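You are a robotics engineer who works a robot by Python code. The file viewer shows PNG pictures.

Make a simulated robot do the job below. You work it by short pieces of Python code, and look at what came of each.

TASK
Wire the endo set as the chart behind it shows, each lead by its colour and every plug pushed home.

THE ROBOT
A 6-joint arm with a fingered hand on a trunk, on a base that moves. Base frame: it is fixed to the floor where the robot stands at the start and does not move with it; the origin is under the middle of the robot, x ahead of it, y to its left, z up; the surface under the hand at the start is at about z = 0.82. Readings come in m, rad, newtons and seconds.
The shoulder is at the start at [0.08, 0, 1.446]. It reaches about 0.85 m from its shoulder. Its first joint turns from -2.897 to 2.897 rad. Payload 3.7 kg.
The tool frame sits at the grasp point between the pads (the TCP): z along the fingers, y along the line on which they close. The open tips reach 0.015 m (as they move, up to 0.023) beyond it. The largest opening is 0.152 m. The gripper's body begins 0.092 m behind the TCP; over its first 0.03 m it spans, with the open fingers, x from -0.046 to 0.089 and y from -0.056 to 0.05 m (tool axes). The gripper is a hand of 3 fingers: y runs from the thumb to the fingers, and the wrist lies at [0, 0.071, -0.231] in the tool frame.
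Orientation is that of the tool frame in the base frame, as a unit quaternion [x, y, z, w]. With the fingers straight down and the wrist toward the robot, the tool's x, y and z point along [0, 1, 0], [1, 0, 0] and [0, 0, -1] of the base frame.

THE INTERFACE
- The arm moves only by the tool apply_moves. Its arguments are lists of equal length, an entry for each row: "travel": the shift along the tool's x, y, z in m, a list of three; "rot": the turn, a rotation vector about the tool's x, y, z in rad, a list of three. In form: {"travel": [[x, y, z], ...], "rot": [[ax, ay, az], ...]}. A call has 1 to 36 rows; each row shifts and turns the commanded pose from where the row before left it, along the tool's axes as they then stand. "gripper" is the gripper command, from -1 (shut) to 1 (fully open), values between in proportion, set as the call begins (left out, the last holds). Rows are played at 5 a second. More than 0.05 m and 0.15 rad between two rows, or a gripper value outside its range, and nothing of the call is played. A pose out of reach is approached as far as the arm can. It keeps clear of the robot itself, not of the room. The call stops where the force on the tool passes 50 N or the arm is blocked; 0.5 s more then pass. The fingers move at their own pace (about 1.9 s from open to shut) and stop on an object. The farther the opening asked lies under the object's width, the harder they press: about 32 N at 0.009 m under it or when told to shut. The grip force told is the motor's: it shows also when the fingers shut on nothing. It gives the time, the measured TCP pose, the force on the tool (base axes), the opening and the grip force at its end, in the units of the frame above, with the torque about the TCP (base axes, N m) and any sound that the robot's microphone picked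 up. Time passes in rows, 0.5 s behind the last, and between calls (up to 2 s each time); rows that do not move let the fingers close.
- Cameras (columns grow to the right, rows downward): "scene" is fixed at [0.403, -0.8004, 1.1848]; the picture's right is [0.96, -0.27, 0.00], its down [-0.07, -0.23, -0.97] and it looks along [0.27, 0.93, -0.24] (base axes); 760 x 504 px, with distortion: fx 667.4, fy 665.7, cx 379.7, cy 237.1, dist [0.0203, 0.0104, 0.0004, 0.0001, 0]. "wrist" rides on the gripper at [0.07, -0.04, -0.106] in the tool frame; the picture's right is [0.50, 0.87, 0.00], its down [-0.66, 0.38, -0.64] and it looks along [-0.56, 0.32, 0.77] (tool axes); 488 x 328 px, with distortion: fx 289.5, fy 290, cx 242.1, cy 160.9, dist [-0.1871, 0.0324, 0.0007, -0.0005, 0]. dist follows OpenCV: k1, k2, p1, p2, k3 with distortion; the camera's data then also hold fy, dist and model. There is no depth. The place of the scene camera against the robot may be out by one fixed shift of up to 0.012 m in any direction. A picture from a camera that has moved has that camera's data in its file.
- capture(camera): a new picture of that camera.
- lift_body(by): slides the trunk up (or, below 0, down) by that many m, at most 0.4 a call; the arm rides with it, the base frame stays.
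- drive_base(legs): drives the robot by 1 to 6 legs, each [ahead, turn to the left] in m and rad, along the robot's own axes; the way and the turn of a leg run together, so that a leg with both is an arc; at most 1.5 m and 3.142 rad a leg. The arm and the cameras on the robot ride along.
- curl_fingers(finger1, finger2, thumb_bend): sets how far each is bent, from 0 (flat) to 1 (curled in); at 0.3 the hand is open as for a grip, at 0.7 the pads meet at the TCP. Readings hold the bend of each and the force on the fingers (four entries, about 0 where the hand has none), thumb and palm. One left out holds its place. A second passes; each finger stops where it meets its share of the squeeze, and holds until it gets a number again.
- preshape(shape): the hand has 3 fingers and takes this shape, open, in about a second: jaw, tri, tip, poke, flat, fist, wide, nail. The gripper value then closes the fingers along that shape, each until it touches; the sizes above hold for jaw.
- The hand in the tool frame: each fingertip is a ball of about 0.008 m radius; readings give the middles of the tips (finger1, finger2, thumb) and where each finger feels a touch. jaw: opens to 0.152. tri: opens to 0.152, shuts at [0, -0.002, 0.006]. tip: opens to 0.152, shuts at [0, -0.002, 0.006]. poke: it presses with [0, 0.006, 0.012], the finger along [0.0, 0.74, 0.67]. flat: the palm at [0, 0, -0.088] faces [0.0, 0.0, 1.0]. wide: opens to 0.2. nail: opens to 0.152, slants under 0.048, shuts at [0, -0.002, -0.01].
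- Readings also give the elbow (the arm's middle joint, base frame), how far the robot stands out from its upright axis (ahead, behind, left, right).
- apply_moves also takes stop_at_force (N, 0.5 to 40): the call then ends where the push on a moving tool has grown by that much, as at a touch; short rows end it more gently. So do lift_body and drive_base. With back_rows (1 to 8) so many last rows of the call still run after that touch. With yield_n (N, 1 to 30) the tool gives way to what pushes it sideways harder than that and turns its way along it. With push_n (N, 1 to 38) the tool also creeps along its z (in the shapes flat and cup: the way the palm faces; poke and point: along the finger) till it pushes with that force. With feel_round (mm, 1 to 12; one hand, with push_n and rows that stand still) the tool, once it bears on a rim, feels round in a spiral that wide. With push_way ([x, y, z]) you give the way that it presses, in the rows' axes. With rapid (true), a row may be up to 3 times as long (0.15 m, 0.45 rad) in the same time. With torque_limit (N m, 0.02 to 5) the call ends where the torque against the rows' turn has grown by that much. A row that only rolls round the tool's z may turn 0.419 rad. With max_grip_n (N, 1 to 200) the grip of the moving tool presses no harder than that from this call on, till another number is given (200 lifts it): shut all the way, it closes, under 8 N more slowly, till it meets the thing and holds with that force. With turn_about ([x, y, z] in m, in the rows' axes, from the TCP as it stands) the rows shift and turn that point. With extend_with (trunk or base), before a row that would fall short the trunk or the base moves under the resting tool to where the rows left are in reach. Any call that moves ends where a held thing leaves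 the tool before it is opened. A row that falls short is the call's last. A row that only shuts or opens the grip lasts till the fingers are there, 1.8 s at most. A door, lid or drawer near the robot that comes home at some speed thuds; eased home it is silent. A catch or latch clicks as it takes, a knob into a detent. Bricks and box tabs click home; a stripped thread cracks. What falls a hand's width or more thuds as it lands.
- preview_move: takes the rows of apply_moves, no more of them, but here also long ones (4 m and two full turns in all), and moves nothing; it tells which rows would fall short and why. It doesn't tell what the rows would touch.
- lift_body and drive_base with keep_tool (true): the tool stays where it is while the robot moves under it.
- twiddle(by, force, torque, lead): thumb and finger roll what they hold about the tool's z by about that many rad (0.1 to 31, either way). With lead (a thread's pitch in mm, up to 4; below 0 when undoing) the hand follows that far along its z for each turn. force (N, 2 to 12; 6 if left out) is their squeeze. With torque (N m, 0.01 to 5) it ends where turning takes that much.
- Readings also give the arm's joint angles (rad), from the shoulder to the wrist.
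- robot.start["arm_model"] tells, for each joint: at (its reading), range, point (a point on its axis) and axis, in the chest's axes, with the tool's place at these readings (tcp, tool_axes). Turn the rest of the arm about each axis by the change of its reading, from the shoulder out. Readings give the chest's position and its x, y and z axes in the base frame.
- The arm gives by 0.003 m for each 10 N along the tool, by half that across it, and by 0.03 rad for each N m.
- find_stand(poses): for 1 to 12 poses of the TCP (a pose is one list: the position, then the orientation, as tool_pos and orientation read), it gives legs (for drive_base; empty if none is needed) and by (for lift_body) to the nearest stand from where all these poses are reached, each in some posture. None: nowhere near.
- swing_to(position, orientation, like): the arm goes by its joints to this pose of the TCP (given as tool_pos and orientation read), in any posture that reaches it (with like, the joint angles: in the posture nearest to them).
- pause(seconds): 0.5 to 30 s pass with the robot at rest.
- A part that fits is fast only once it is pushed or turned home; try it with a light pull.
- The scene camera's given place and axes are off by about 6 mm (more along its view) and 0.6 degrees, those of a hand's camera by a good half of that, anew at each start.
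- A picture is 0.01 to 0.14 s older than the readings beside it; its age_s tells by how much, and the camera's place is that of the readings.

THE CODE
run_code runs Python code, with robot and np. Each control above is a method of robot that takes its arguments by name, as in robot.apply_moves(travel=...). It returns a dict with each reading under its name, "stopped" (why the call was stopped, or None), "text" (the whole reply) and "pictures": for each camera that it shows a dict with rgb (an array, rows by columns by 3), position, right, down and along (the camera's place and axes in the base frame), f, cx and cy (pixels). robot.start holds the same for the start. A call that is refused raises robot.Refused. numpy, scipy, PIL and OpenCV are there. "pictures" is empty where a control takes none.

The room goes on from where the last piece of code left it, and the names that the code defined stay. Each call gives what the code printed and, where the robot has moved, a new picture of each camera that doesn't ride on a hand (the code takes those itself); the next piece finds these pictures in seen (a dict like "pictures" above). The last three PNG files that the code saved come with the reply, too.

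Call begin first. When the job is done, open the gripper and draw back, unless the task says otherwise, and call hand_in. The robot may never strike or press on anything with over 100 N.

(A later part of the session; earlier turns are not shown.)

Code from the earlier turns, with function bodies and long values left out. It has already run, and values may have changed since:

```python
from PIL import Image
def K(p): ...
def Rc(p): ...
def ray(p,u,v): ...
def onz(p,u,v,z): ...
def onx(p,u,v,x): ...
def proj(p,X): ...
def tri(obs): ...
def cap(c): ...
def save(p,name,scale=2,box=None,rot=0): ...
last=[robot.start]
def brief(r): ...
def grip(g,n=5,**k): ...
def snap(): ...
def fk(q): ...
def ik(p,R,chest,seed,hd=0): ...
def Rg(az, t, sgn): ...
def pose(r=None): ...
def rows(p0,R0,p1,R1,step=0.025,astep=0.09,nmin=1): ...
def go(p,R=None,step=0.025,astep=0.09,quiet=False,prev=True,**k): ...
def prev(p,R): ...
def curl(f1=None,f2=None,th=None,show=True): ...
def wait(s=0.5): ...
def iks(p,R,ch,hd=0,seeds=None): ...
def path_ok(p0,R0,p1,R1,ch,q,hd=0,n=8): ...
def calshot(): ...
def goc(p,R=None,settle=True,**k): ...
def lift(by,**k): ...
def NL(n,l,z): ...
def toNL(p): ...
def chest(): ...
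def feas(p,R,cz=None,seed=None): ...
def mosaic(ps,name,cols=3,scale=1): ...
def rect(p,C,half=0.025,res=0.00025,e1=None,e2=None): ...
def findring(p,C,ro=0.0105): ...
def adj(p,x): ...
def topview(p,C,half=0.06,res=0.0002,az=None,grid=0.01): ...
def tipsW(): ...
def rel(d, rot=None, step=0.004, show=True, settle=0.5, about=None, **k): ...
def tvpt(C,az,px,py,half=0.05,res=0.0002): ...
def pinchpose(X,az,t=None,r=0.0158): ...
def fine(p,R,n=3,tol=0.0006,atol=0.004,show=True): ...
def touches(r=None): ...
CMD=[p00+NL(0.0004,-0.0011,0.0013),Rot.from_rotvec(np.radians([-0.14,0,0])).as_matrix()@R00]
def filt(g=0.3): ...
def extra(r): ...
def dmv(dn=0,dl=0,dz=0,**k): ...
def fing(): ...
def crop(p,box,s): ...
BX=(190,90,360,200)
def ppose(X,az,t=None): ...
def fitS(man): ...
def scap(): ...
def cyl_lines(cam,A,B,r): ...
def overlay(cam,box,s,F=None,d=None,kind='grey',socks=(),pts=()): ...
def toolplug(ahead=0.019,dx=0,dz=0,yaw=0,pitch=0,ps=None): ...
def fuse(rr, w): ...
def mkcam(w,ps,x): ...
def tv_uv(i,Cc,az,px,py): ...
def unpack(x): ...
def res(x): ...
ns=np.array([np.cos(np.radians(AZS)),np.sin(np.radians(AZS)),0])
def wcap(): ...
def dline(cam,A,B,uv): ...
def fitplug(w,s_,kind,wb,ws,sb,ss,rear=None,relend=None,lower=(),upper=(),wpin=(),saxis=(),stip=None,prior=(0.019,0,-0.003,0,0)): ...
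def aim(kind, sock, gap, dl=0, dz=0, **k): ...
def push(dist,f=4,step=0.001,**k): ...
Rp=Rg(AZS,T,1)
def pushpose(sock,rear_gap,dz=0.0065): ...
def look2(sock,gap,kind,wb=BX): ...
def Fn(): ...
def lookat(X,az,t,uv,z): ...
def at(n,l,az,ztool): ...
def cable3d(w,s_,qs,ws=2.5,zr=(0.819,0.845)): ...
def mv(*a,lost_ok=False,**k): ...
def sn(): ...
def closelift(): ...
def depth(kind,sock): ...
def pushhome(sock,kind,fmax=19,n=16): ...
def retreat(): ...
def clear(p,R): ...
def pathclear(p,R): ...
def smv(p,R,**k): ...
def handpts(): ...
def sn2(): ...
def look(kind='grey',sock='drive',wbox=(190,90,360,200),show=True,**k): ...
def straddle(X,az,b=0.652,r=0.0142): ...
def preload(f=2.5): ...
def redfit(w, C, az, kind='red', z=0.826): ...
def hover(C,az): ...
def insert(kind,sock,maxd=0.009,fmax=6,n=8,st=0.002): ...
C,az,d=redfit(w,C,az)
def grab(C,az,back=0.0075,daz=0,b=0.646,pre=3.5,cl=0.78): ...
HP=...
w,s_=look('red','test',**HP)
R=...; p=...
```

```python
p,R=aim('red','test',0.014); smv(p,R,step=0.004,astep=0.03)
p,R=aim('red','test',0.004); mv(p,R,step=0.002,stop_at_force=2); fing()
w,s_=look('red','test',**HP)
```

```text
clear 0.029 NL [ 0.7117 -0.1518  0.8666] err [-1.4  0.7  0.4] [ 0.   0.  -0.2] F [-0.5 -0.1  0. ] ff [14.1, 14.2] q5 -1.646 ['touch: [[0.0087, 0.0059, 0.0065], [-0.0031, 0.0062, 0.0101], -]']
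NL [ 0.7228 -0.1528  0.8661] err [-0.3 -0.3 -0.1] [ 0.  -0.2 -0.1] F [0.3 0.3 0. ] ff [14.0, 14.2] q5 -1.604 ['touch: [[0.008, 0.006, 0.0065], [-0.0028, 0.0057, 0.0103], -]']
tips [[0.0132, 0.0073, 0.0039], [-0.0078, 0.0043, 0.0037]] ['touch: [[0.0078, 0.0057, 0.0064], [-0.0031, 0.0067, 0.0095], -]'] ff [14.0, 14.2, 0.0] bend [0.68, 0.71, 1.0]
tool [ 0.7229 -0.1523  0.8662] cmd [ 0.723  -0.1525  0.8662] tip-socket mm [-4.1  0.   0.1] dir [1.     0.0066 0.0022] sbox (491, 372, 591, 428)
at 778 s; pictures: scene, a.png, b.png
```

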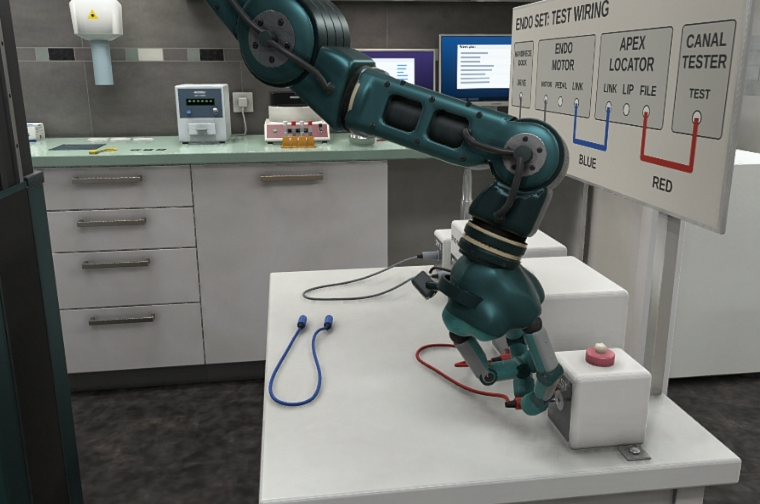

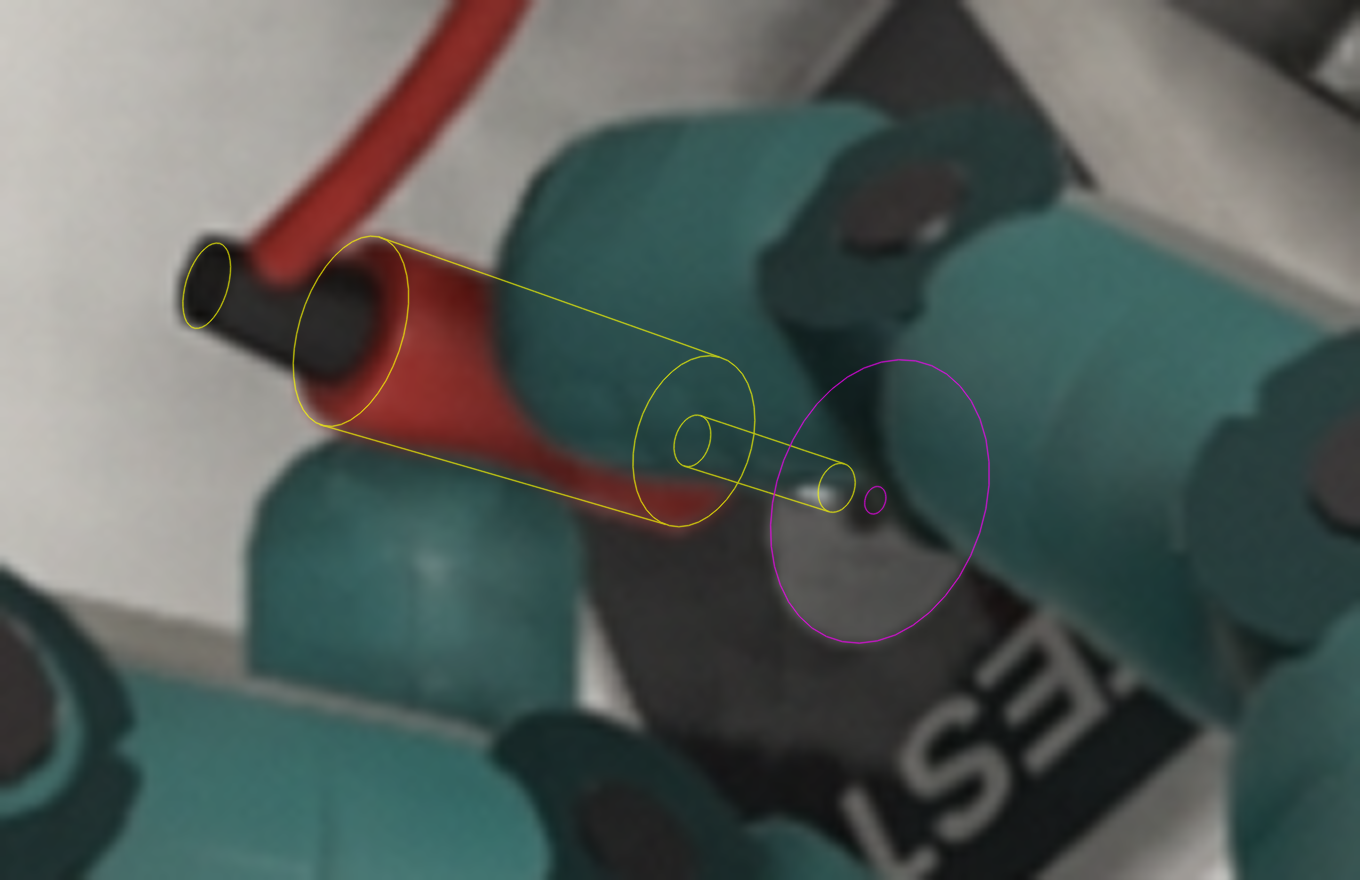

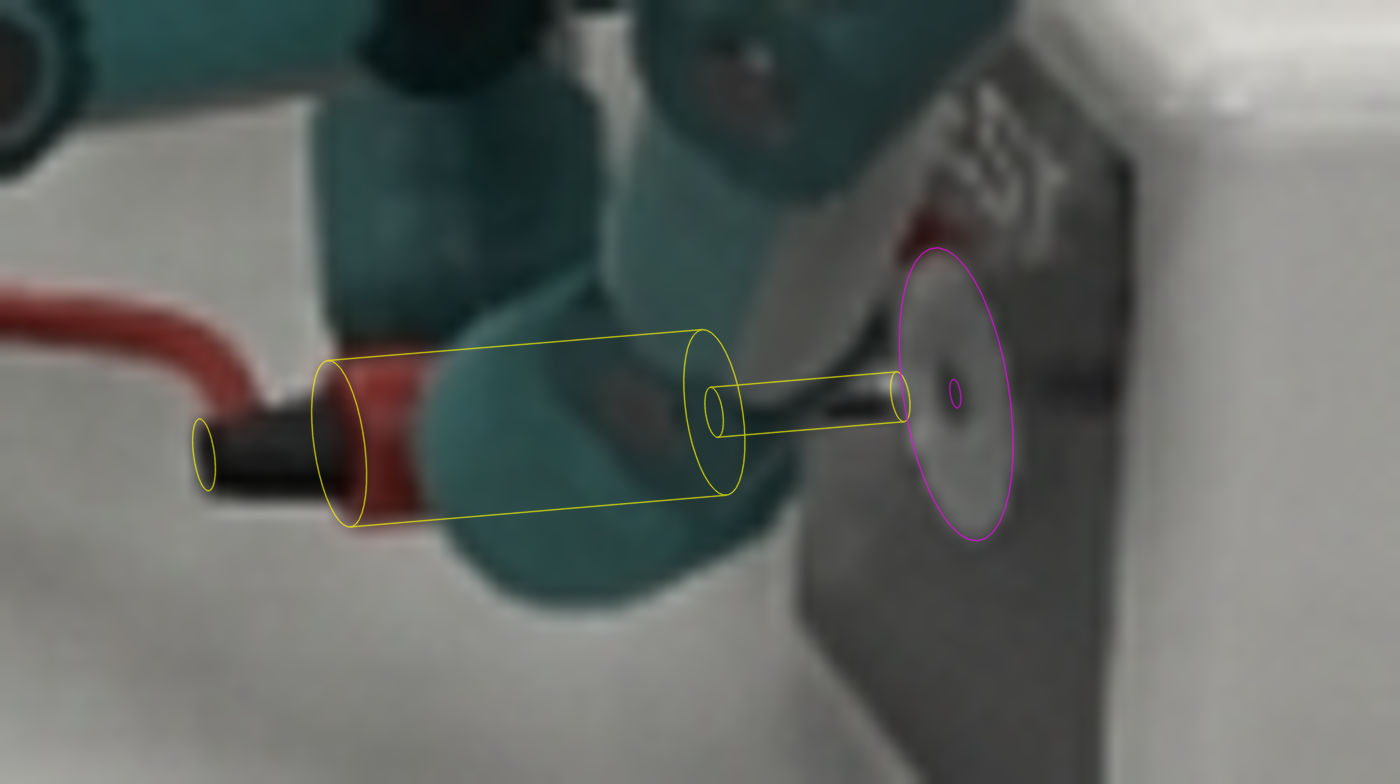

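```python
insert('red','test',maxd=0.009,fmax=6,n=10)
w,s_=look('red','test',**HP)
```

```text
depth -2.7 F [ 0.1  0.  -0.4] ff [14.1, 14.3] ['touch: [[0.0081, 0.0062, 0.0062], [-0.0034, 0.0055, 0.0097], -]'] []
depth -1.0 F [ 0.  -0.2  0.3] ff [14.0, 14.2] ['touch: [[0.0079, 0.0067, 0.0065], [-0.0029, 0.0055, 0.0099], -]'] []
depth 0.7 F [-0.3  0.4 -0.3] ff [14.0, 14.2] ['touch: [[0.0078, 0.0051, 0.0053], [-0.0026, 0.0053, 0.0102], -]'] []
depth 3.2 F [-1.2  0.3  0.4] ff [14.6, 14.7] ['touch: [[0.0087, 0.0074, 0.0051], [-0.0034, 0.0054, 0.0097], -]'] []
depth 3.9 F [-4.   0.7 -0.6] ff [15.6, 15.9] ['touch: [[0.0088, 0.0077, 0.0069], [-0.0034, 0.0057, 0.0106], -]'] []
depth 7.2 F [-2.8  0.2 -0.1] ff [15.2, 15.6] ['touch: [[0.0077, 0.0075, 0.0068], [-0.0029, 0.0063, 0.01], -]'] []
depth 6.6 F [-3.9 -0.5 -1.2] ff [15.6, 16.6] ['touch: [[0.0081, 0.0064, 0.0072], [-0.0035, 0.0062, 0.0099], -]'] []
depth 7.3 F [-5.7 -0.6 -0.4] ff [15.8, 17.1] ['touch: [[0.0075, 0.0077, 0.0059], [-0.0026, 0.0065, 0.0092], -]'] []
NL [ 0.7366 -0.152   0.8661] err [-4.4  0.4 -0.1] [0.2 0.2 0. ] F [-3.4  0.6  1.5] ff [15.8, 15.7] q5 -1.492 ['touch: [[0.0065, 0.0071, 0.0071], [-0.0026, 0.0062, 0.0093], -]', "stopped in row 3: the force on the tool changed by as much as was asked; the commanded pose now lies on the row's line, as far along as the tool got"]
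depth 9.5 F [-3.4  0.6  1.5] ff [15.8, 15.7] ['touch: [[0.0074, 0.0064, 0.0067], [-0.0031, 0.0056, 0.0088], -]'] []
tool [ 0.7371 -0.152   0.866 ] cmd [ 0.739  -0.1524  0.8662] tip-socket mm [10.   0.4 -0.3] dir [ 1.      0.0084 -0.0029] sbox (504, 371, 604, 427)
at 791 s; pictures: scene, a.png, b.png
```

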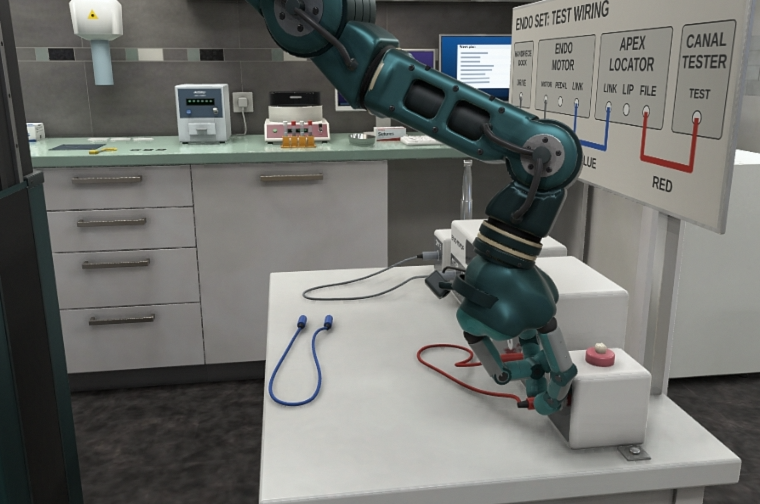

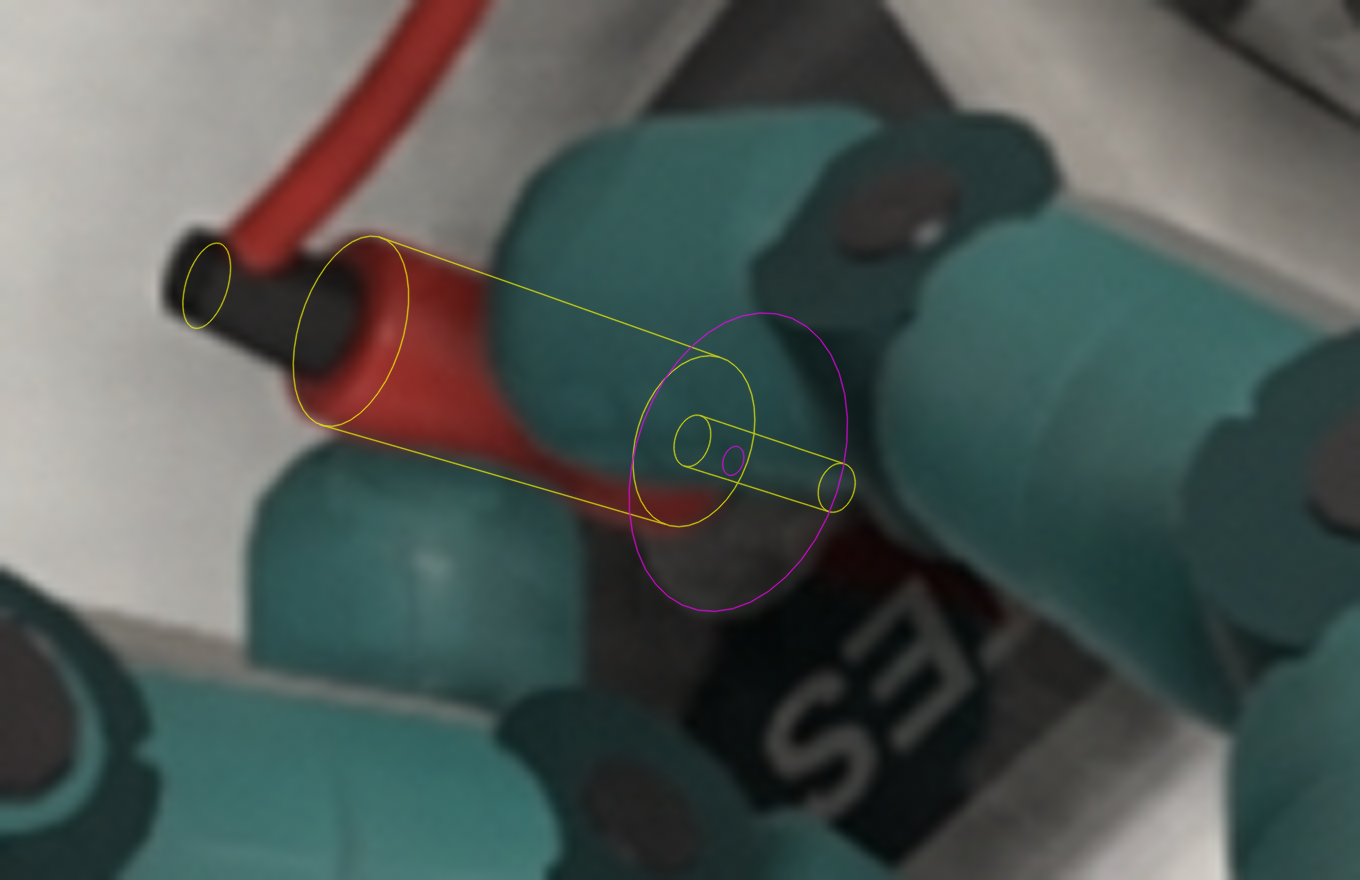

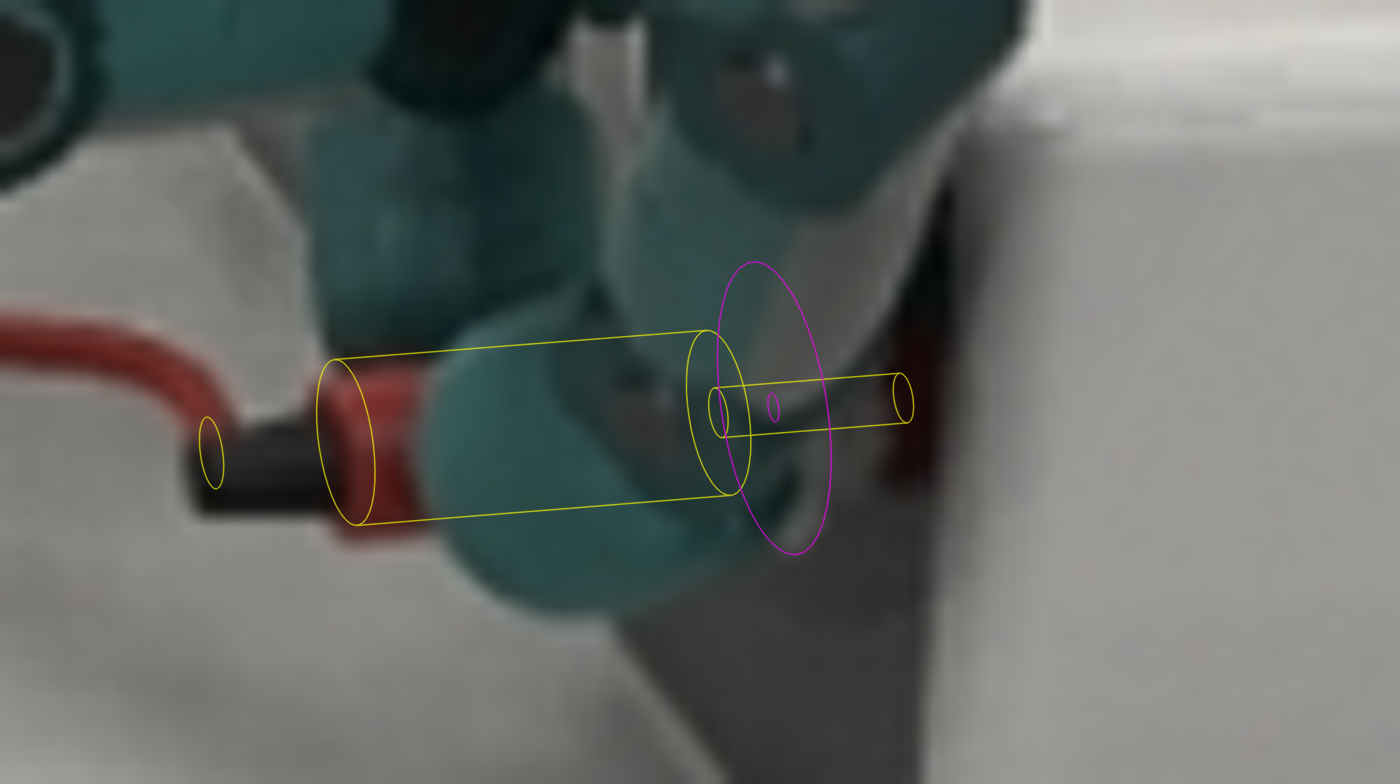

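```python
mv(CMD[0]-ns*0.0028,step=0.002,g=0,check=False); fing()
curl(0.648,0.675); wait(0.5); fing()
mv(CMD[0]-ns*0.012,step=0.003,g=0,check=False,lost_ok=True)
a=look2('test',0.005,'red')
curl(0.645,0.645,show=False)
mv(pushpose('test',0.028+0.005+0.002,0.0046),Rp,step=0.002,stop_at_force=2,lost_ok=True)
b=look2('test',0.005,'red')
Image.fromarray(np.vstack([a,b])).save('a.png')
```

```text
NL [ 0.7345 -0.1527  0.8661] err [-1.7 -0.3 -0.1] [0.2 0.1 0. ] F [ 2.4  1.5 -0.1] ff [14.6, 13.3] q5 -1.52 ['touch: [[0.0075, 0.0071, 0.0079], [-0.003, 0.0058, 0.0087], -]']
tips [[0.0129, 0.0065, 0.0038], [-0.0078, 0.0043, 0.0037]] ['touch: [[0.0077, 0.0072, 0.0084], [-0.0032, 0.0061, 0.0087], -]'] ff [14.6, 13.3, 0.0] bend [0.68, 0.71, 1.0]
curl [0.64, 0.67, 1.0] [[0.0165, 0.0097, 0.0065], [-0.0122, 0.0072, 0.0057], [-0.0008, 0.0296, -0.0407]] [0.1, 0.1, 0.0, 0.1, 0.0, 0.1] F [0.4, 1.2, 0.7] None
tips [[0.0165, 0.0097, 0.0065], [-0.0122, 0.0072, 0.0057]] [] ff [0.0, 0.0, 0.1] bend [0.64, 0.67, 1.0]
NL [ 0.72   -0.1518  0.8644] err [-4.2  0.7 -1.8] [0.2 0.1 0. ] F [0.  0.3 0.2] ff [0.1, 0.0] q5 -1.595 []
NL [ 0.7093 -0.1479  0.8624] err [-4.2  1.3 -0.6] [0.1 0.2 0.1] F [ 0.3 -0.2  0.8] ff [0.1, 0.0] q5 -1.641 []
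at 799 s; pictures: scene, a.png
```

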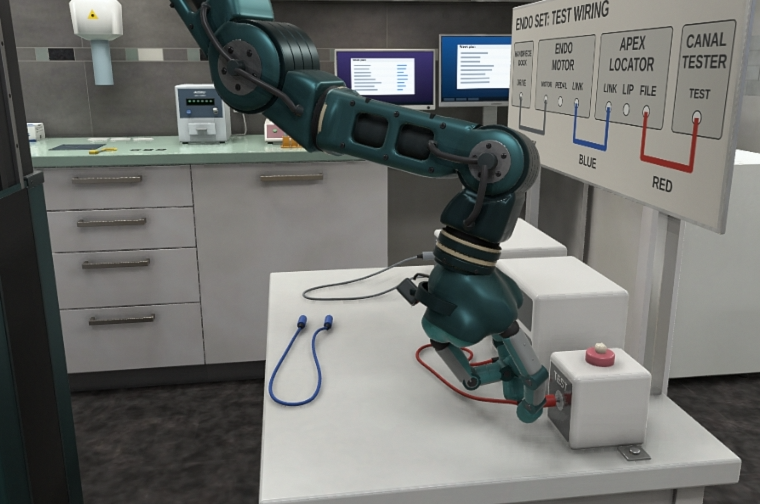

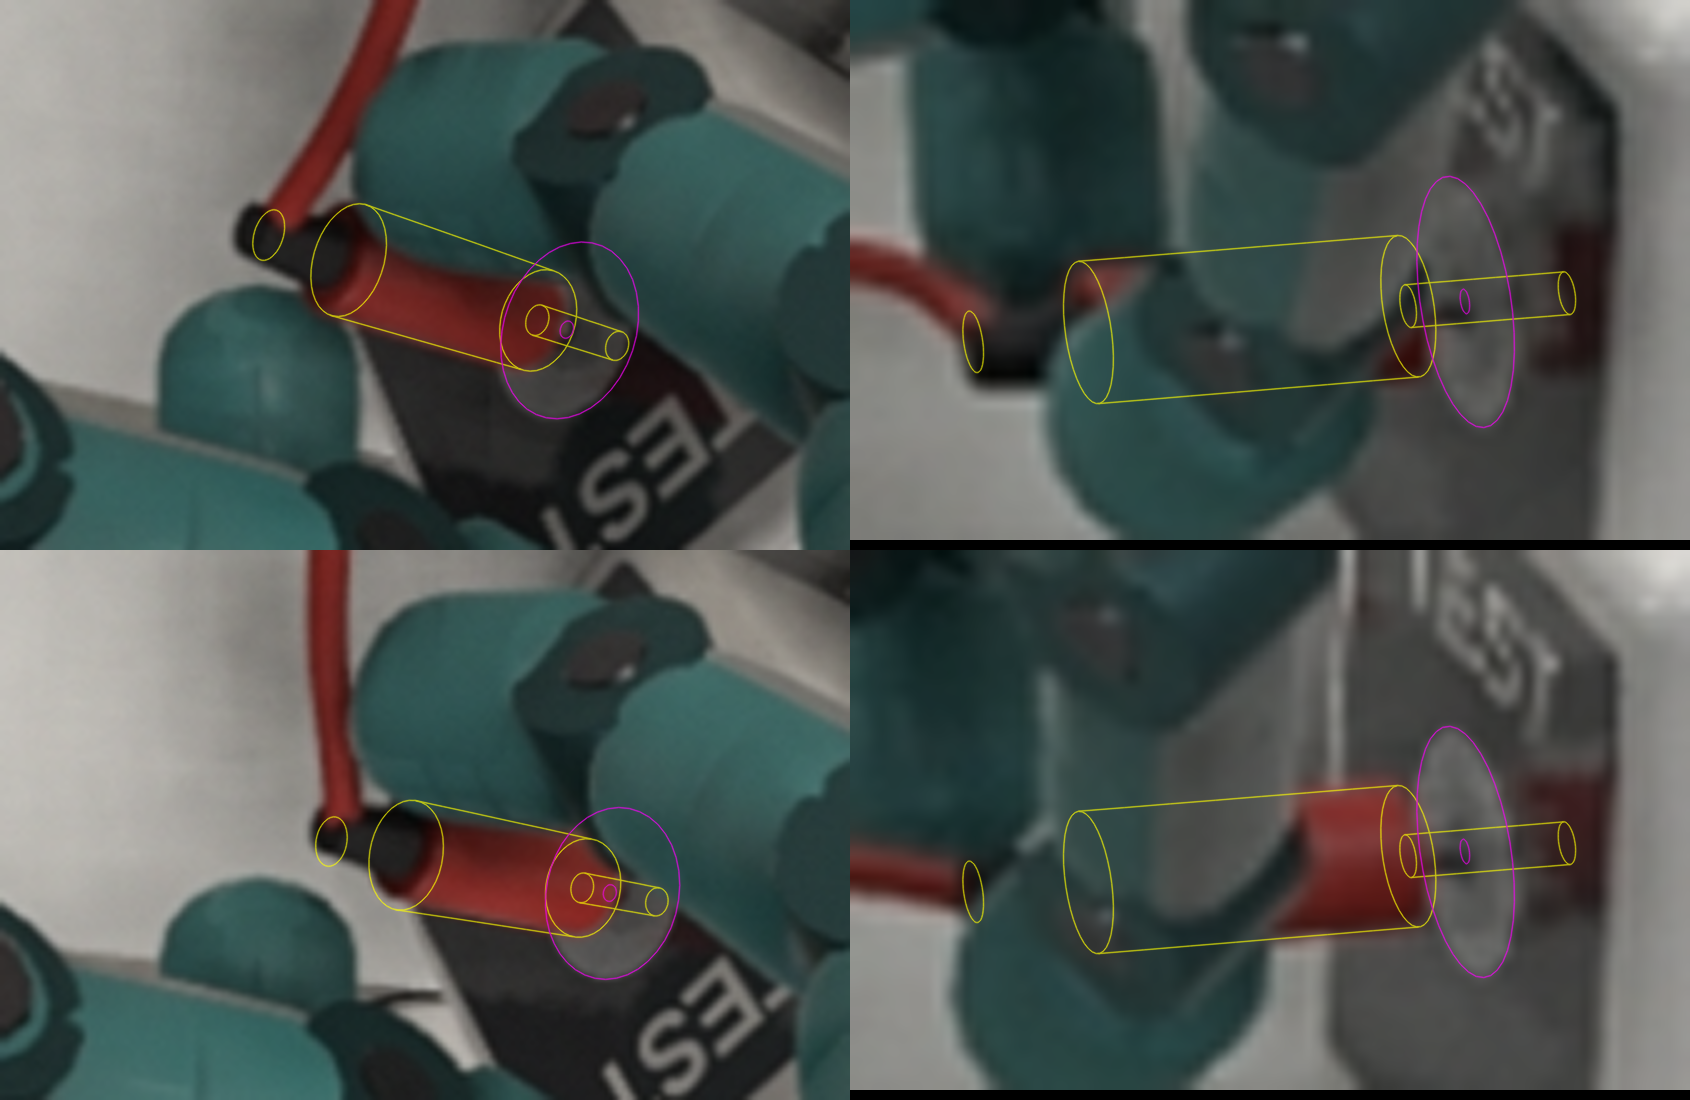

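```python
dmv(dn=0.0025,step=0.001,lost_ok=True)
a=look2('test',0.005,'red')
curl(0.72,0.72); wait(0.6); fing(); print(last[0]['mean force'])
b=look2('test',0.005,'red')
Image.fromarray(np.vstack([a,b])).save('a.png')
```

```text
NL [ 0.7127 -0.1501  0.8624] err [-2.2 -1.2 -0.4] [0.1 0.1 0. ] F [ 0.   0.3 -0.1] ff [0.1, 0.0] q5 -1.632 []
curl [0.69, 0.7, 1.0] [[0.0092, 0.0048, 0.0057], [-0.0082, 0.004, 0.0056], [-0.0001, 0.0286, -0.0422]] [11.0, 11.6, 0.0, 0.0, 0.0, 0.0] F [-0.7, -0.7, 0.1] None
tips [[0.0092, 0.0048, 0.0057], [-0.0082, 0.004, 0.0056]] ['touch: [[0.0028, 0.0064, 0.0068], [-0.0019, 0.0049, 0.0063], -]'] ff [11.0, 11.6, 0.0] bend [0.69, 0.7, 1.0]
[0.48, -0.37, 0.06]
at 802 s; pictures: scene, a.png
```

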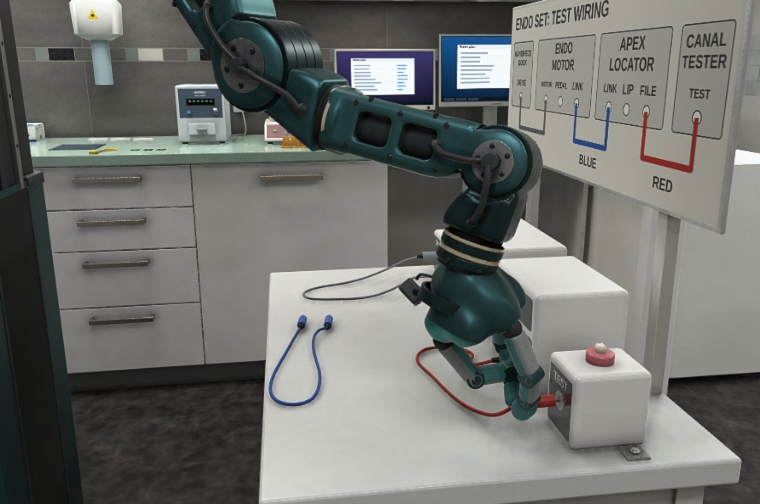

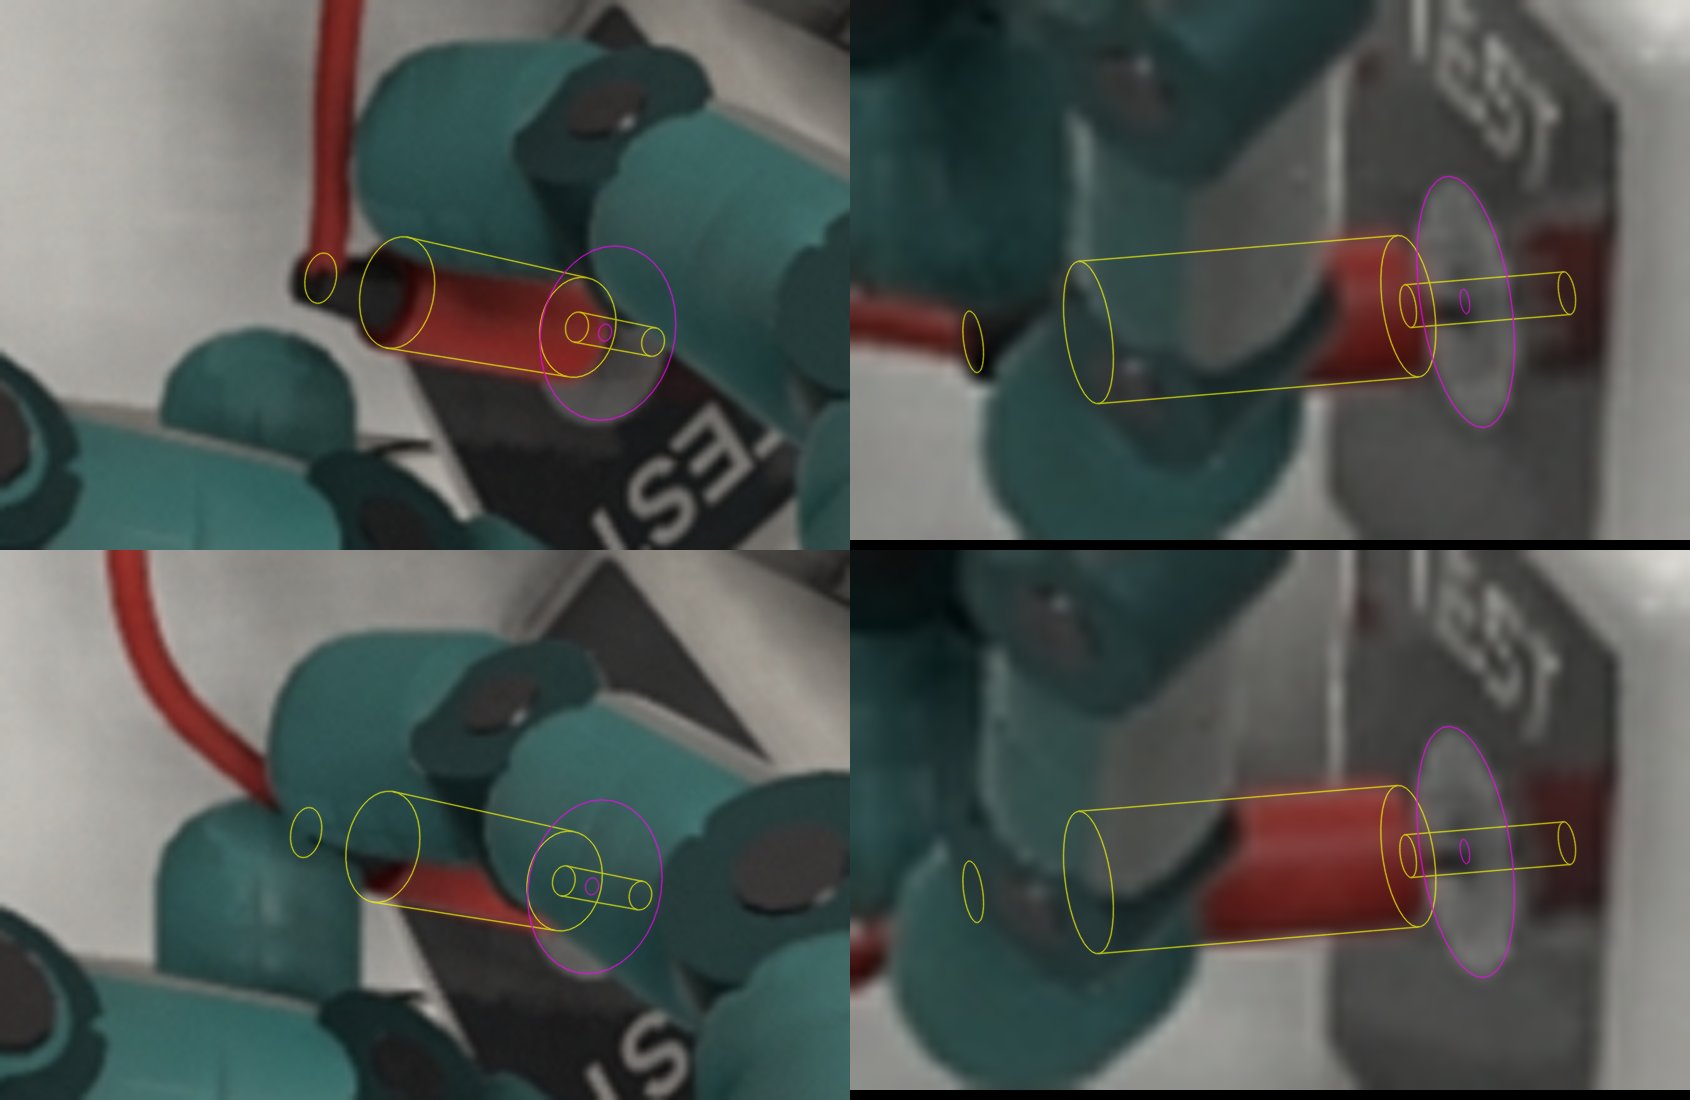

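```python
pushhome('test','red',fmax=17)
Image.fromarray(look2('test',0.0,'red')).save('a.png')
```

```text
NL [ 0.7133 -0.148   0.8626] err [-3.   1.2 -0.1] [0.2 0.2 0. ] F [-2.8  0.3 -0.1] ff [12.3, 12.7] q5 -1.63 ['touch: [[0.0032, 0.0061, 0.007], [-0.0014, 0.0046, 0.0067], -]']
NL [ 0.7145 -0.1468  0.8625] err [-3.9  2.3 -0.2] [0.2 0.3 0. ] F [-5.1 -0.7 -0.3] ff [13.0, 14.1] q5 -1.63 ['touch: [[0.0027, 0.0057, 0.0057], [-0.0022, 0.0048, 0.0064], -]']
NL [ 0.715  -0.1488  0.8641] err [-5.4  0.3  1.4] [ 0.2  0.5 -0. ] F [-8.5  0.4  0.7] ff [14.6, 14.7] q5 -1.625 ['touch: [[0.0043, 0.0062, 0.0063], [-0.002, 0.0043, 0.0065], -]']
NL [ 0.7155 -0.1486  0.8622] err [-6.8  0.5 -0.5] [ 0.1  0.4 -0. ] F [-8.9 -0.5  0. ] ff [15.3, 15.7] q5 -1.618 ['touch: [[0.0026, 0.0059, 0.0058], [-0.0026, 0.0061, 0.0056], -]']
NL [ 0.7158 -0.1481  0.8624] err [-8.6  0.9 -0.3] [ 0.1  0.4 -0. ] F [-9.7 -0.3  0.4] ff [15.3, 15.8] q5 -1.618 ['touch: [[0.003, 0.0053, 0.0047], [-0.0029, 0.0061, 0.0046], -]']
NL [ 0.716  -0.1471  0.8624] err [-10.3   2.   -0.3] [ 0.2  0.5 -0.2] F [-10.9  -0.3   0.4] ff [15.6, 16.2] q5 -1.616 ['touch: [[0.0024, 0.0061, 0.0052], [-0.0033, 0.0061, 0.004], -]']
NL [ 0.7203 -0.1473  0.8629] err [-8.1  1.7  0.2] [ 0.1  0.4 -0. ] F [-8.9 -0.2 -0.8] ff [15.1, 15.7] q5 -1.606 ['touch: [[0.0029, 0.0061, 0.0036], [-0.0032, 0.006, 0.0041], -]', 'heard: snap']
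NL [ 0.7206 -0.1472  0.8626] err [-9.8  1.8 -0.1] [ 0.2  0.5 -0.2] F [-10.9  -0.7  -0.4] ff [15.3, 16.6] q5 -1.602 ['touch: [[0.0025, 0.0072, 0.0044], [-0.0032, 0.0058, 0.0041], -]']
NL [ 0.7213 -0.1481  0.8623] err [-11.    0.9  -0.4] [ 0.3  0.8 -0.1] F [-13.5  -1.5   0.1] ff [16.1, 17.5] q5 -1.597 ['touch: [[0.0033, 0.0048, 0.004], [-0.0028, 0.0059, 0.0043], -]']
NL [ 0.7211 -0.1493  0.8624] err [-13.3  -0.4  -0.3] [ 0.4  0.8 -0. ] F [-17.2  -1.4  -0.2] ff [17.5, 19.0] q5 -1.588 ['touch: [[0.003, 0.0052, 0.0044], [-0.0029, 0.0061, 0.0038], -]']
snap True n past lim -0.007489334336990838
at 816 s; pictures: scene, a.png
```

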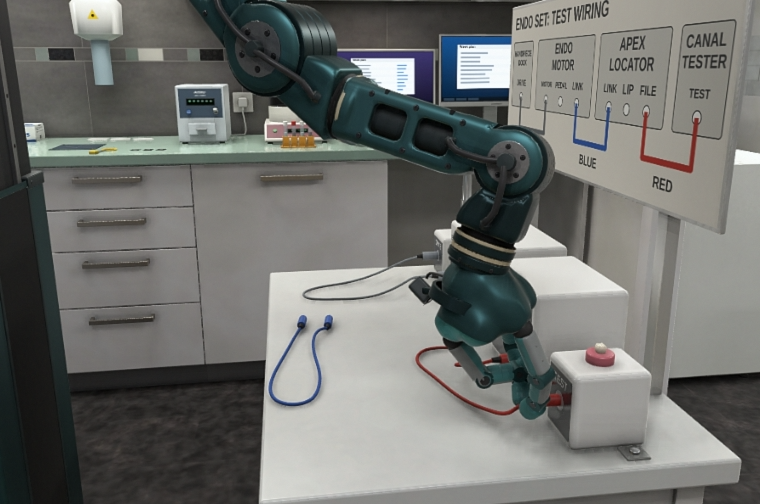

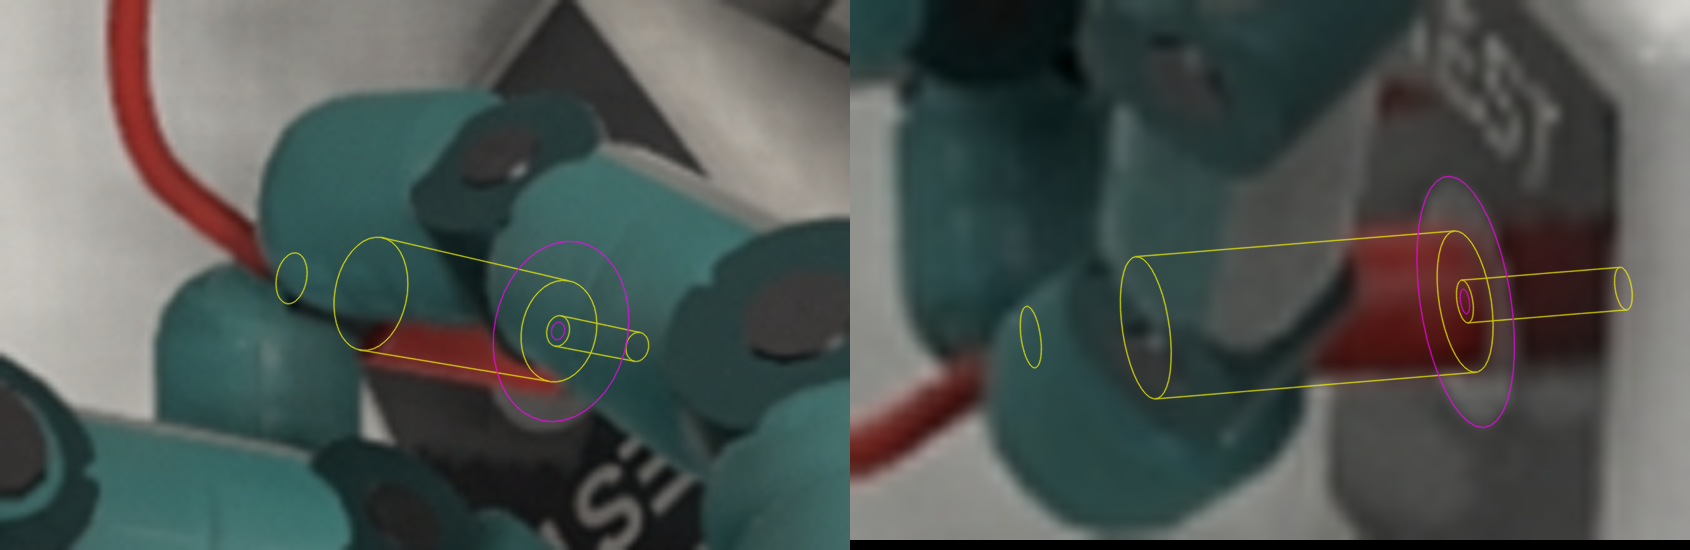

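```python
retreat()
Image.fromarray(look2('test',0.0,'red')).save('a.png')
smv(CMD[0]+NL(-0.03,0,0.02),CMD[1],step=0.01,lost_ok=True)
for (n_,l_,z_,a_) in ((0.66,-0.1,0.91,0),(0.62,-0.03,0.91,30),(0.58,0.08,0.91,60),(0.5515,0.193,0.89,80),(0.5515,0.193,0.833,80),(0.513,0.198,0.833,80),(0.513,0.198,0.87,80),(0.58,0.16,0.86,60),(0.62,0.12,0.86,40),(0.66,0.08,0.86,15),(0.685,0.05,0.86,-7),(0.685,0.15,0.86,-7),(0.6,0.17,0.86,40),(0.65,0.16,0.86,15)):
    p,R=pinchpose(NL(n_,l_,z_),a_); print((n_,l_,z_,a_),feas(p,R),round(clear(p,R),3))
s_=scap(); save(s_,'s',4,(250,240,620,480))
print(last[0]['text'])
```

```text
NL [ 0.7193 -0.1465  0.8634] err [-3.8  2.6  0.7] [0.1 0.1 0. ] F [-2.1 -0.2 -1.1] ff [13.4, 14.0] q5 -1.613 ['touch: [[0.0029, 0.0065, 0.0039], [-0.0025, 0.0062, 0.005], -]']
NL [ 0.7184 -0.1484  0.8881] err [-2.6  0.7  1.4] [0.1 0.1 0. ] F [-0.3 -0.   0. ] ff [0.0, 0.1] q5 -1.744 []
clear 0.022 NL [ 0.6883 -0.1475  0.9071] err [-2.1  1.5  0. ] [0.1 0.1 0. ] F [ 0.1  0.2 -0.2] ff [0.0, 0.0] q5 -1.88 []
(0.66, -0.1, 0.91, 0) [ 0.56  0.21  1.53 -0.22 -1.97 -0.77] 0.091
(0.62, -0.03, 0.91, 30) [ 0.47  0.04  1.75 -0.3  -1.91 -1.22] 0.1
(0.58, 0.08, 0.91, 60) [ 0.17 -0.13  1.93 -0.32 -1.85 -1.44] 0.126
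(0.5515, 0.193, 0.89, 80) [-0.29 -0.17  1.89 -0.31 -1.81 -1.31] 0.149
(0.5515, 0.193, 0.833, 80) [-0.29 -0.16  1.66 -0.3  -1.6  -1.25] 0.149
(0.513, 0.198, 0.833, 80) [-0.36 -0.26  1.75 -0.29 -1.61 -1.17] 0.187
(0.513, 0.198, 0.87, 80) [-0.36 -0.27  1.9  -0.29 -1.75 -1.21] 0.187
(0.58, 0.16, 0.86, 60) [-0.15 -0.14  1.75 -0.28 -1.76 -1.07] 0.123
(0.62, 0.12, 0.86, 40) [-0.01 -0.05  1.66 -0.24 -1.82 -0.86] 0.093
(0.66, 0.08, 0.86, 15) [ 0.08  0.05  1.55 -0.15 -1.87 -0.51] 0.069
(0.685, 0.05, 0.86, -7) [ 0.13  0.12  1.46 -0.05 -1.89 -0.16] 0.062
(0.685, 0.15, 0.86, -7) [-0.17  0.12  1.45  0.05 -1.89  0.15] 0.06
(0.6, 0.17, 0.86, 40) [-0.2  -0.1   1.71 -0.19 -1.86 -0.67] 0.111
(0.65, 0.16, 0.86, 15) [-0.18  0.03  1.57 -0.07 -1.91 -0.24] 0.077
time_s: 823.3
tool_pos: [0.6628, -0.2372, 0.9071]
orientation: [0.736, 0.65, 0.126, 0.141]
force: [0.4, 0.3, 0.2]
mean force: [0.17, 0.19, -0.16]
wrist_torque: [-0.02, -0.02, 0.0]
grip_width: 0.0376
grasp_force: 0.0
shape: fingers
bend: [0.63, 0.63, 1.0]
finger forces: [0.0, 0.0, 0.1, 0.0, 0.0, 0.0]
fingertips: [[0.0186, 0.0109, 0.0065], [-0.0187, 0.0109, 0.0067], [0.0001, 0.0291, -0.0392]]
joint angles: [0.6, 0.391, 0.0, 1.232, -0.19, -1.88, -0.658]
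elbow: [0.4508, -0.0548, 1.1682]
trunk travel left (down, up): [-0.832, 0.008]
robot x, y, heading: [0.2546, 0.0642, -0.143]
stands out: [0.49, 0.268, 0.304, 0.304]
chest position: [0.2508, 0.0656, 1.4706]
chest axes: [[0.9897, -0.1433, 0.0001], [0.1433, 0.9897, 0.0], [-0.0001, 0.0, 1.0]]
at 823 s; pictures: scene, a.png, s.png
```

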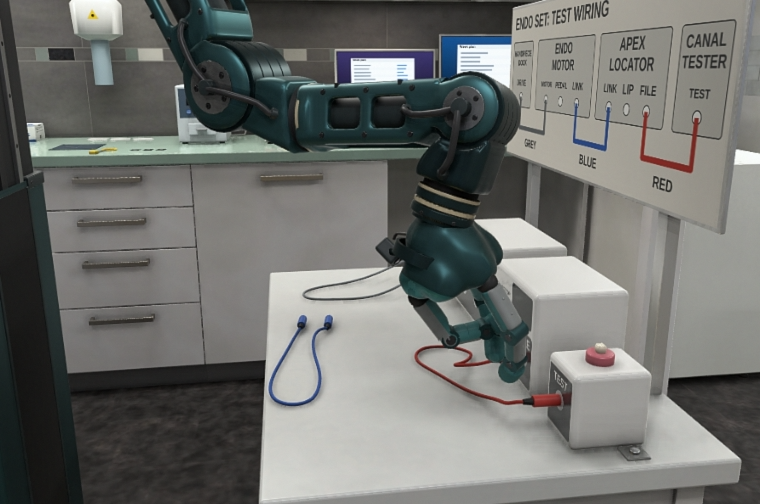

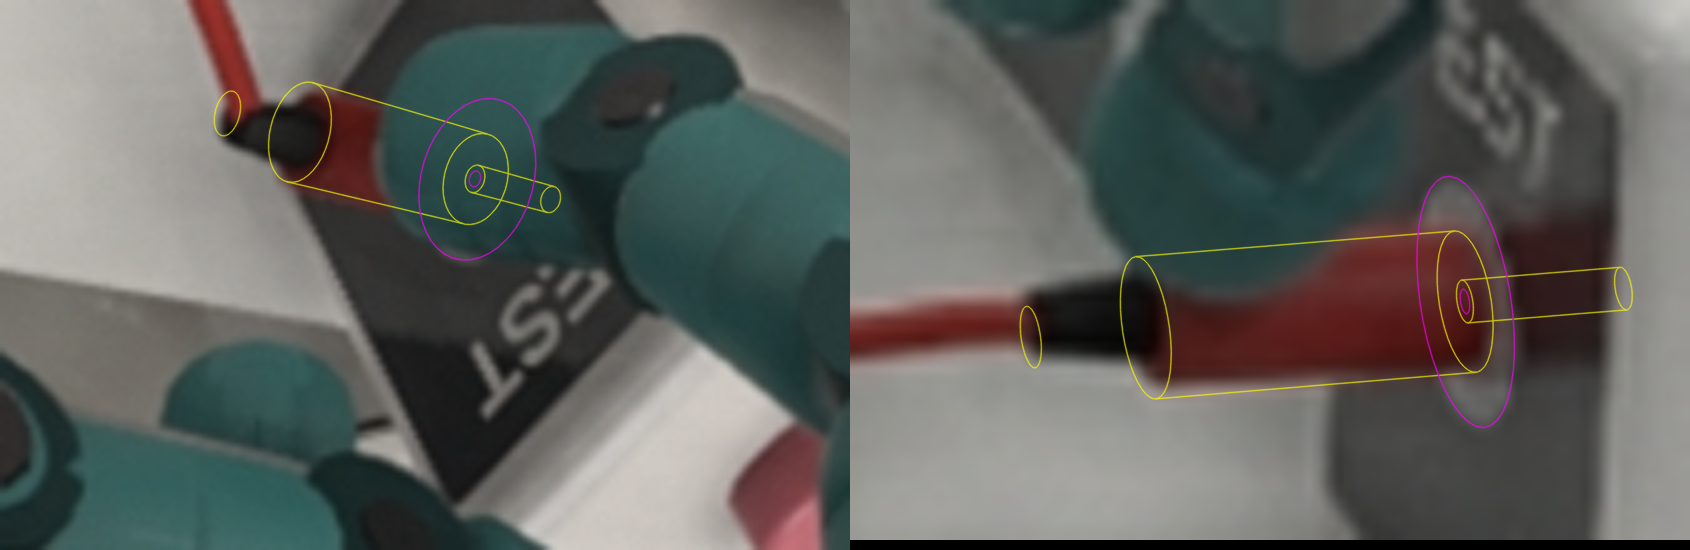

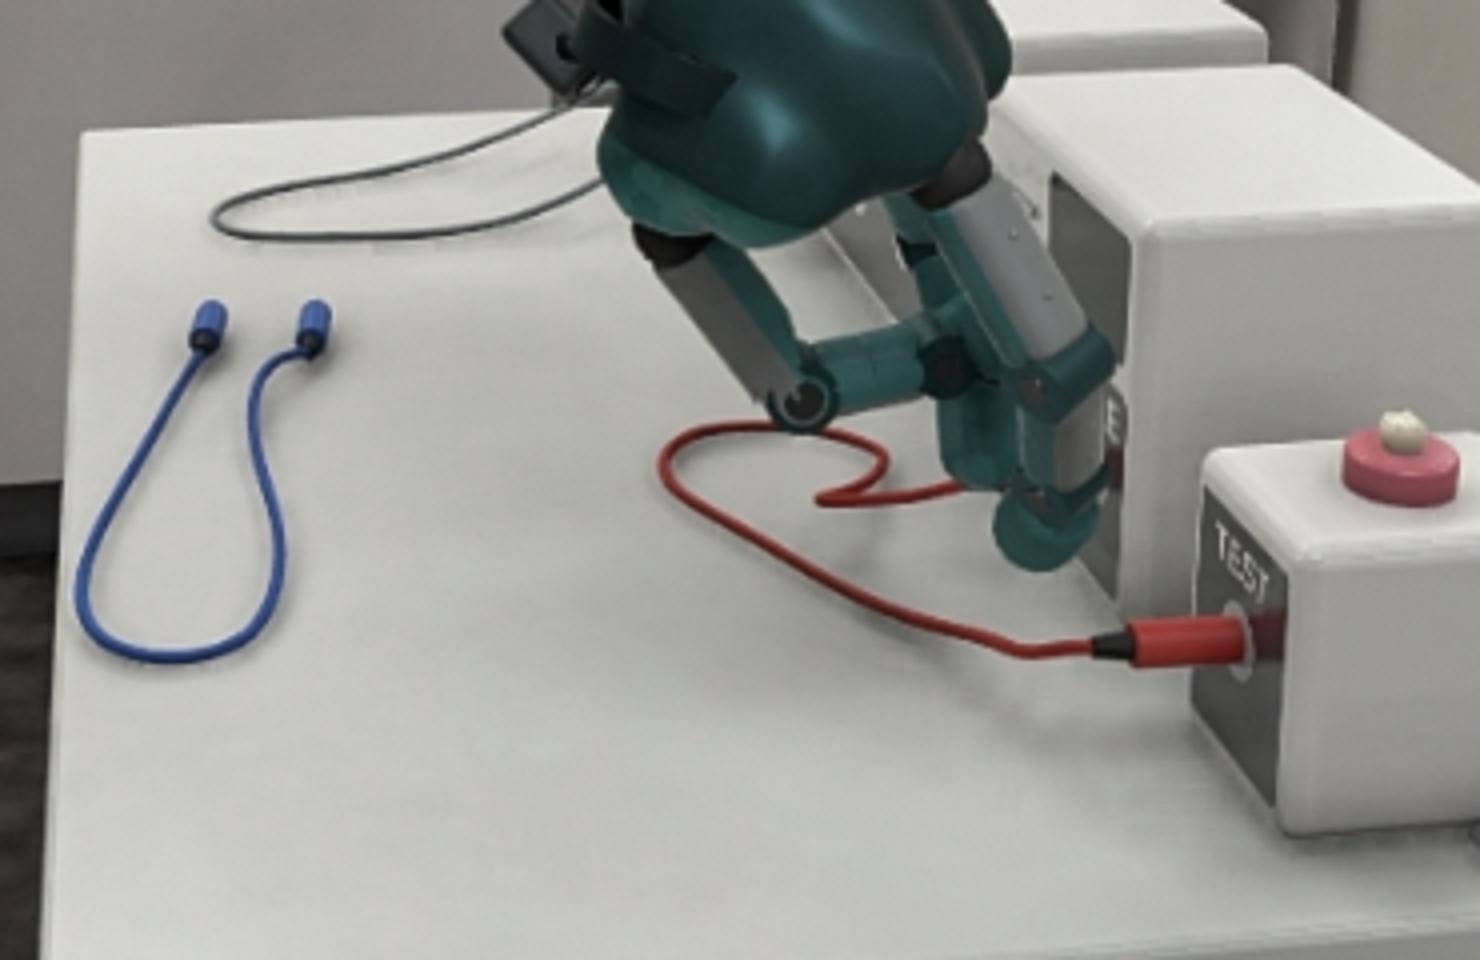

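```python
for (n_,l_,z_,a_) in ((0.66,-0.1,0.91,5),(0.63,-0.03,0.91,30)):
    p,R=pinchpose(NL(n_,l_,z_),a_); smv(p,R,step=0.015,astep=0.08)
wr=wcap(); save(wr,'w',2.5)
for (n_,l_,z_,a_) in ((0.58,0.08,0.91,60),(0.565,0.18,0.895,80)):
    p,R=pinchpose(NL(n_,l_,z_),a_); smv(p,R,step=0.015,astep=0.08)
w=wcap(); s_=scap(); save(w,'w2',2.5); save(s_,'s',5,(380,300,600,440))
```

```text
clear 0.053 NL [ 0.6487 -0.1028  0.914 ] err [-2.  -0.7  1.4] [ 0.   0.1 -0.1] F [-0.1 -0.2  0. ] ff [0.0, 0.0] q5 -1.951 []
clear 0.088 NL [ 0.6217 -0.0357  0.9125] err [-0.7  0.1 -0.1] [-0.1  0.1  0.2] F [-0.2 -0.2  0.2] ff [0.1, 0.1] q5 -1.902 []
clear 0.091 NL [0.5747 0.0722 0.9118] err [-1.7  1.1 -0.8] [-0.2 -0.2  0.1] F [ 0.1 -0.4 -0.2] ff [0.0, 0.0] q5 -1.85 []
clear 0.127 NL [0.5656 0.1705 0.8987] err [1.  0.1 1.1] [-0.1 -0.2 -0.1] F [ 0.   0.2 -0.2] ff [0.1, 0.0] q5 -1.812 []
at 832 s; pictures: scene, w.png, w2.png, s.png
```

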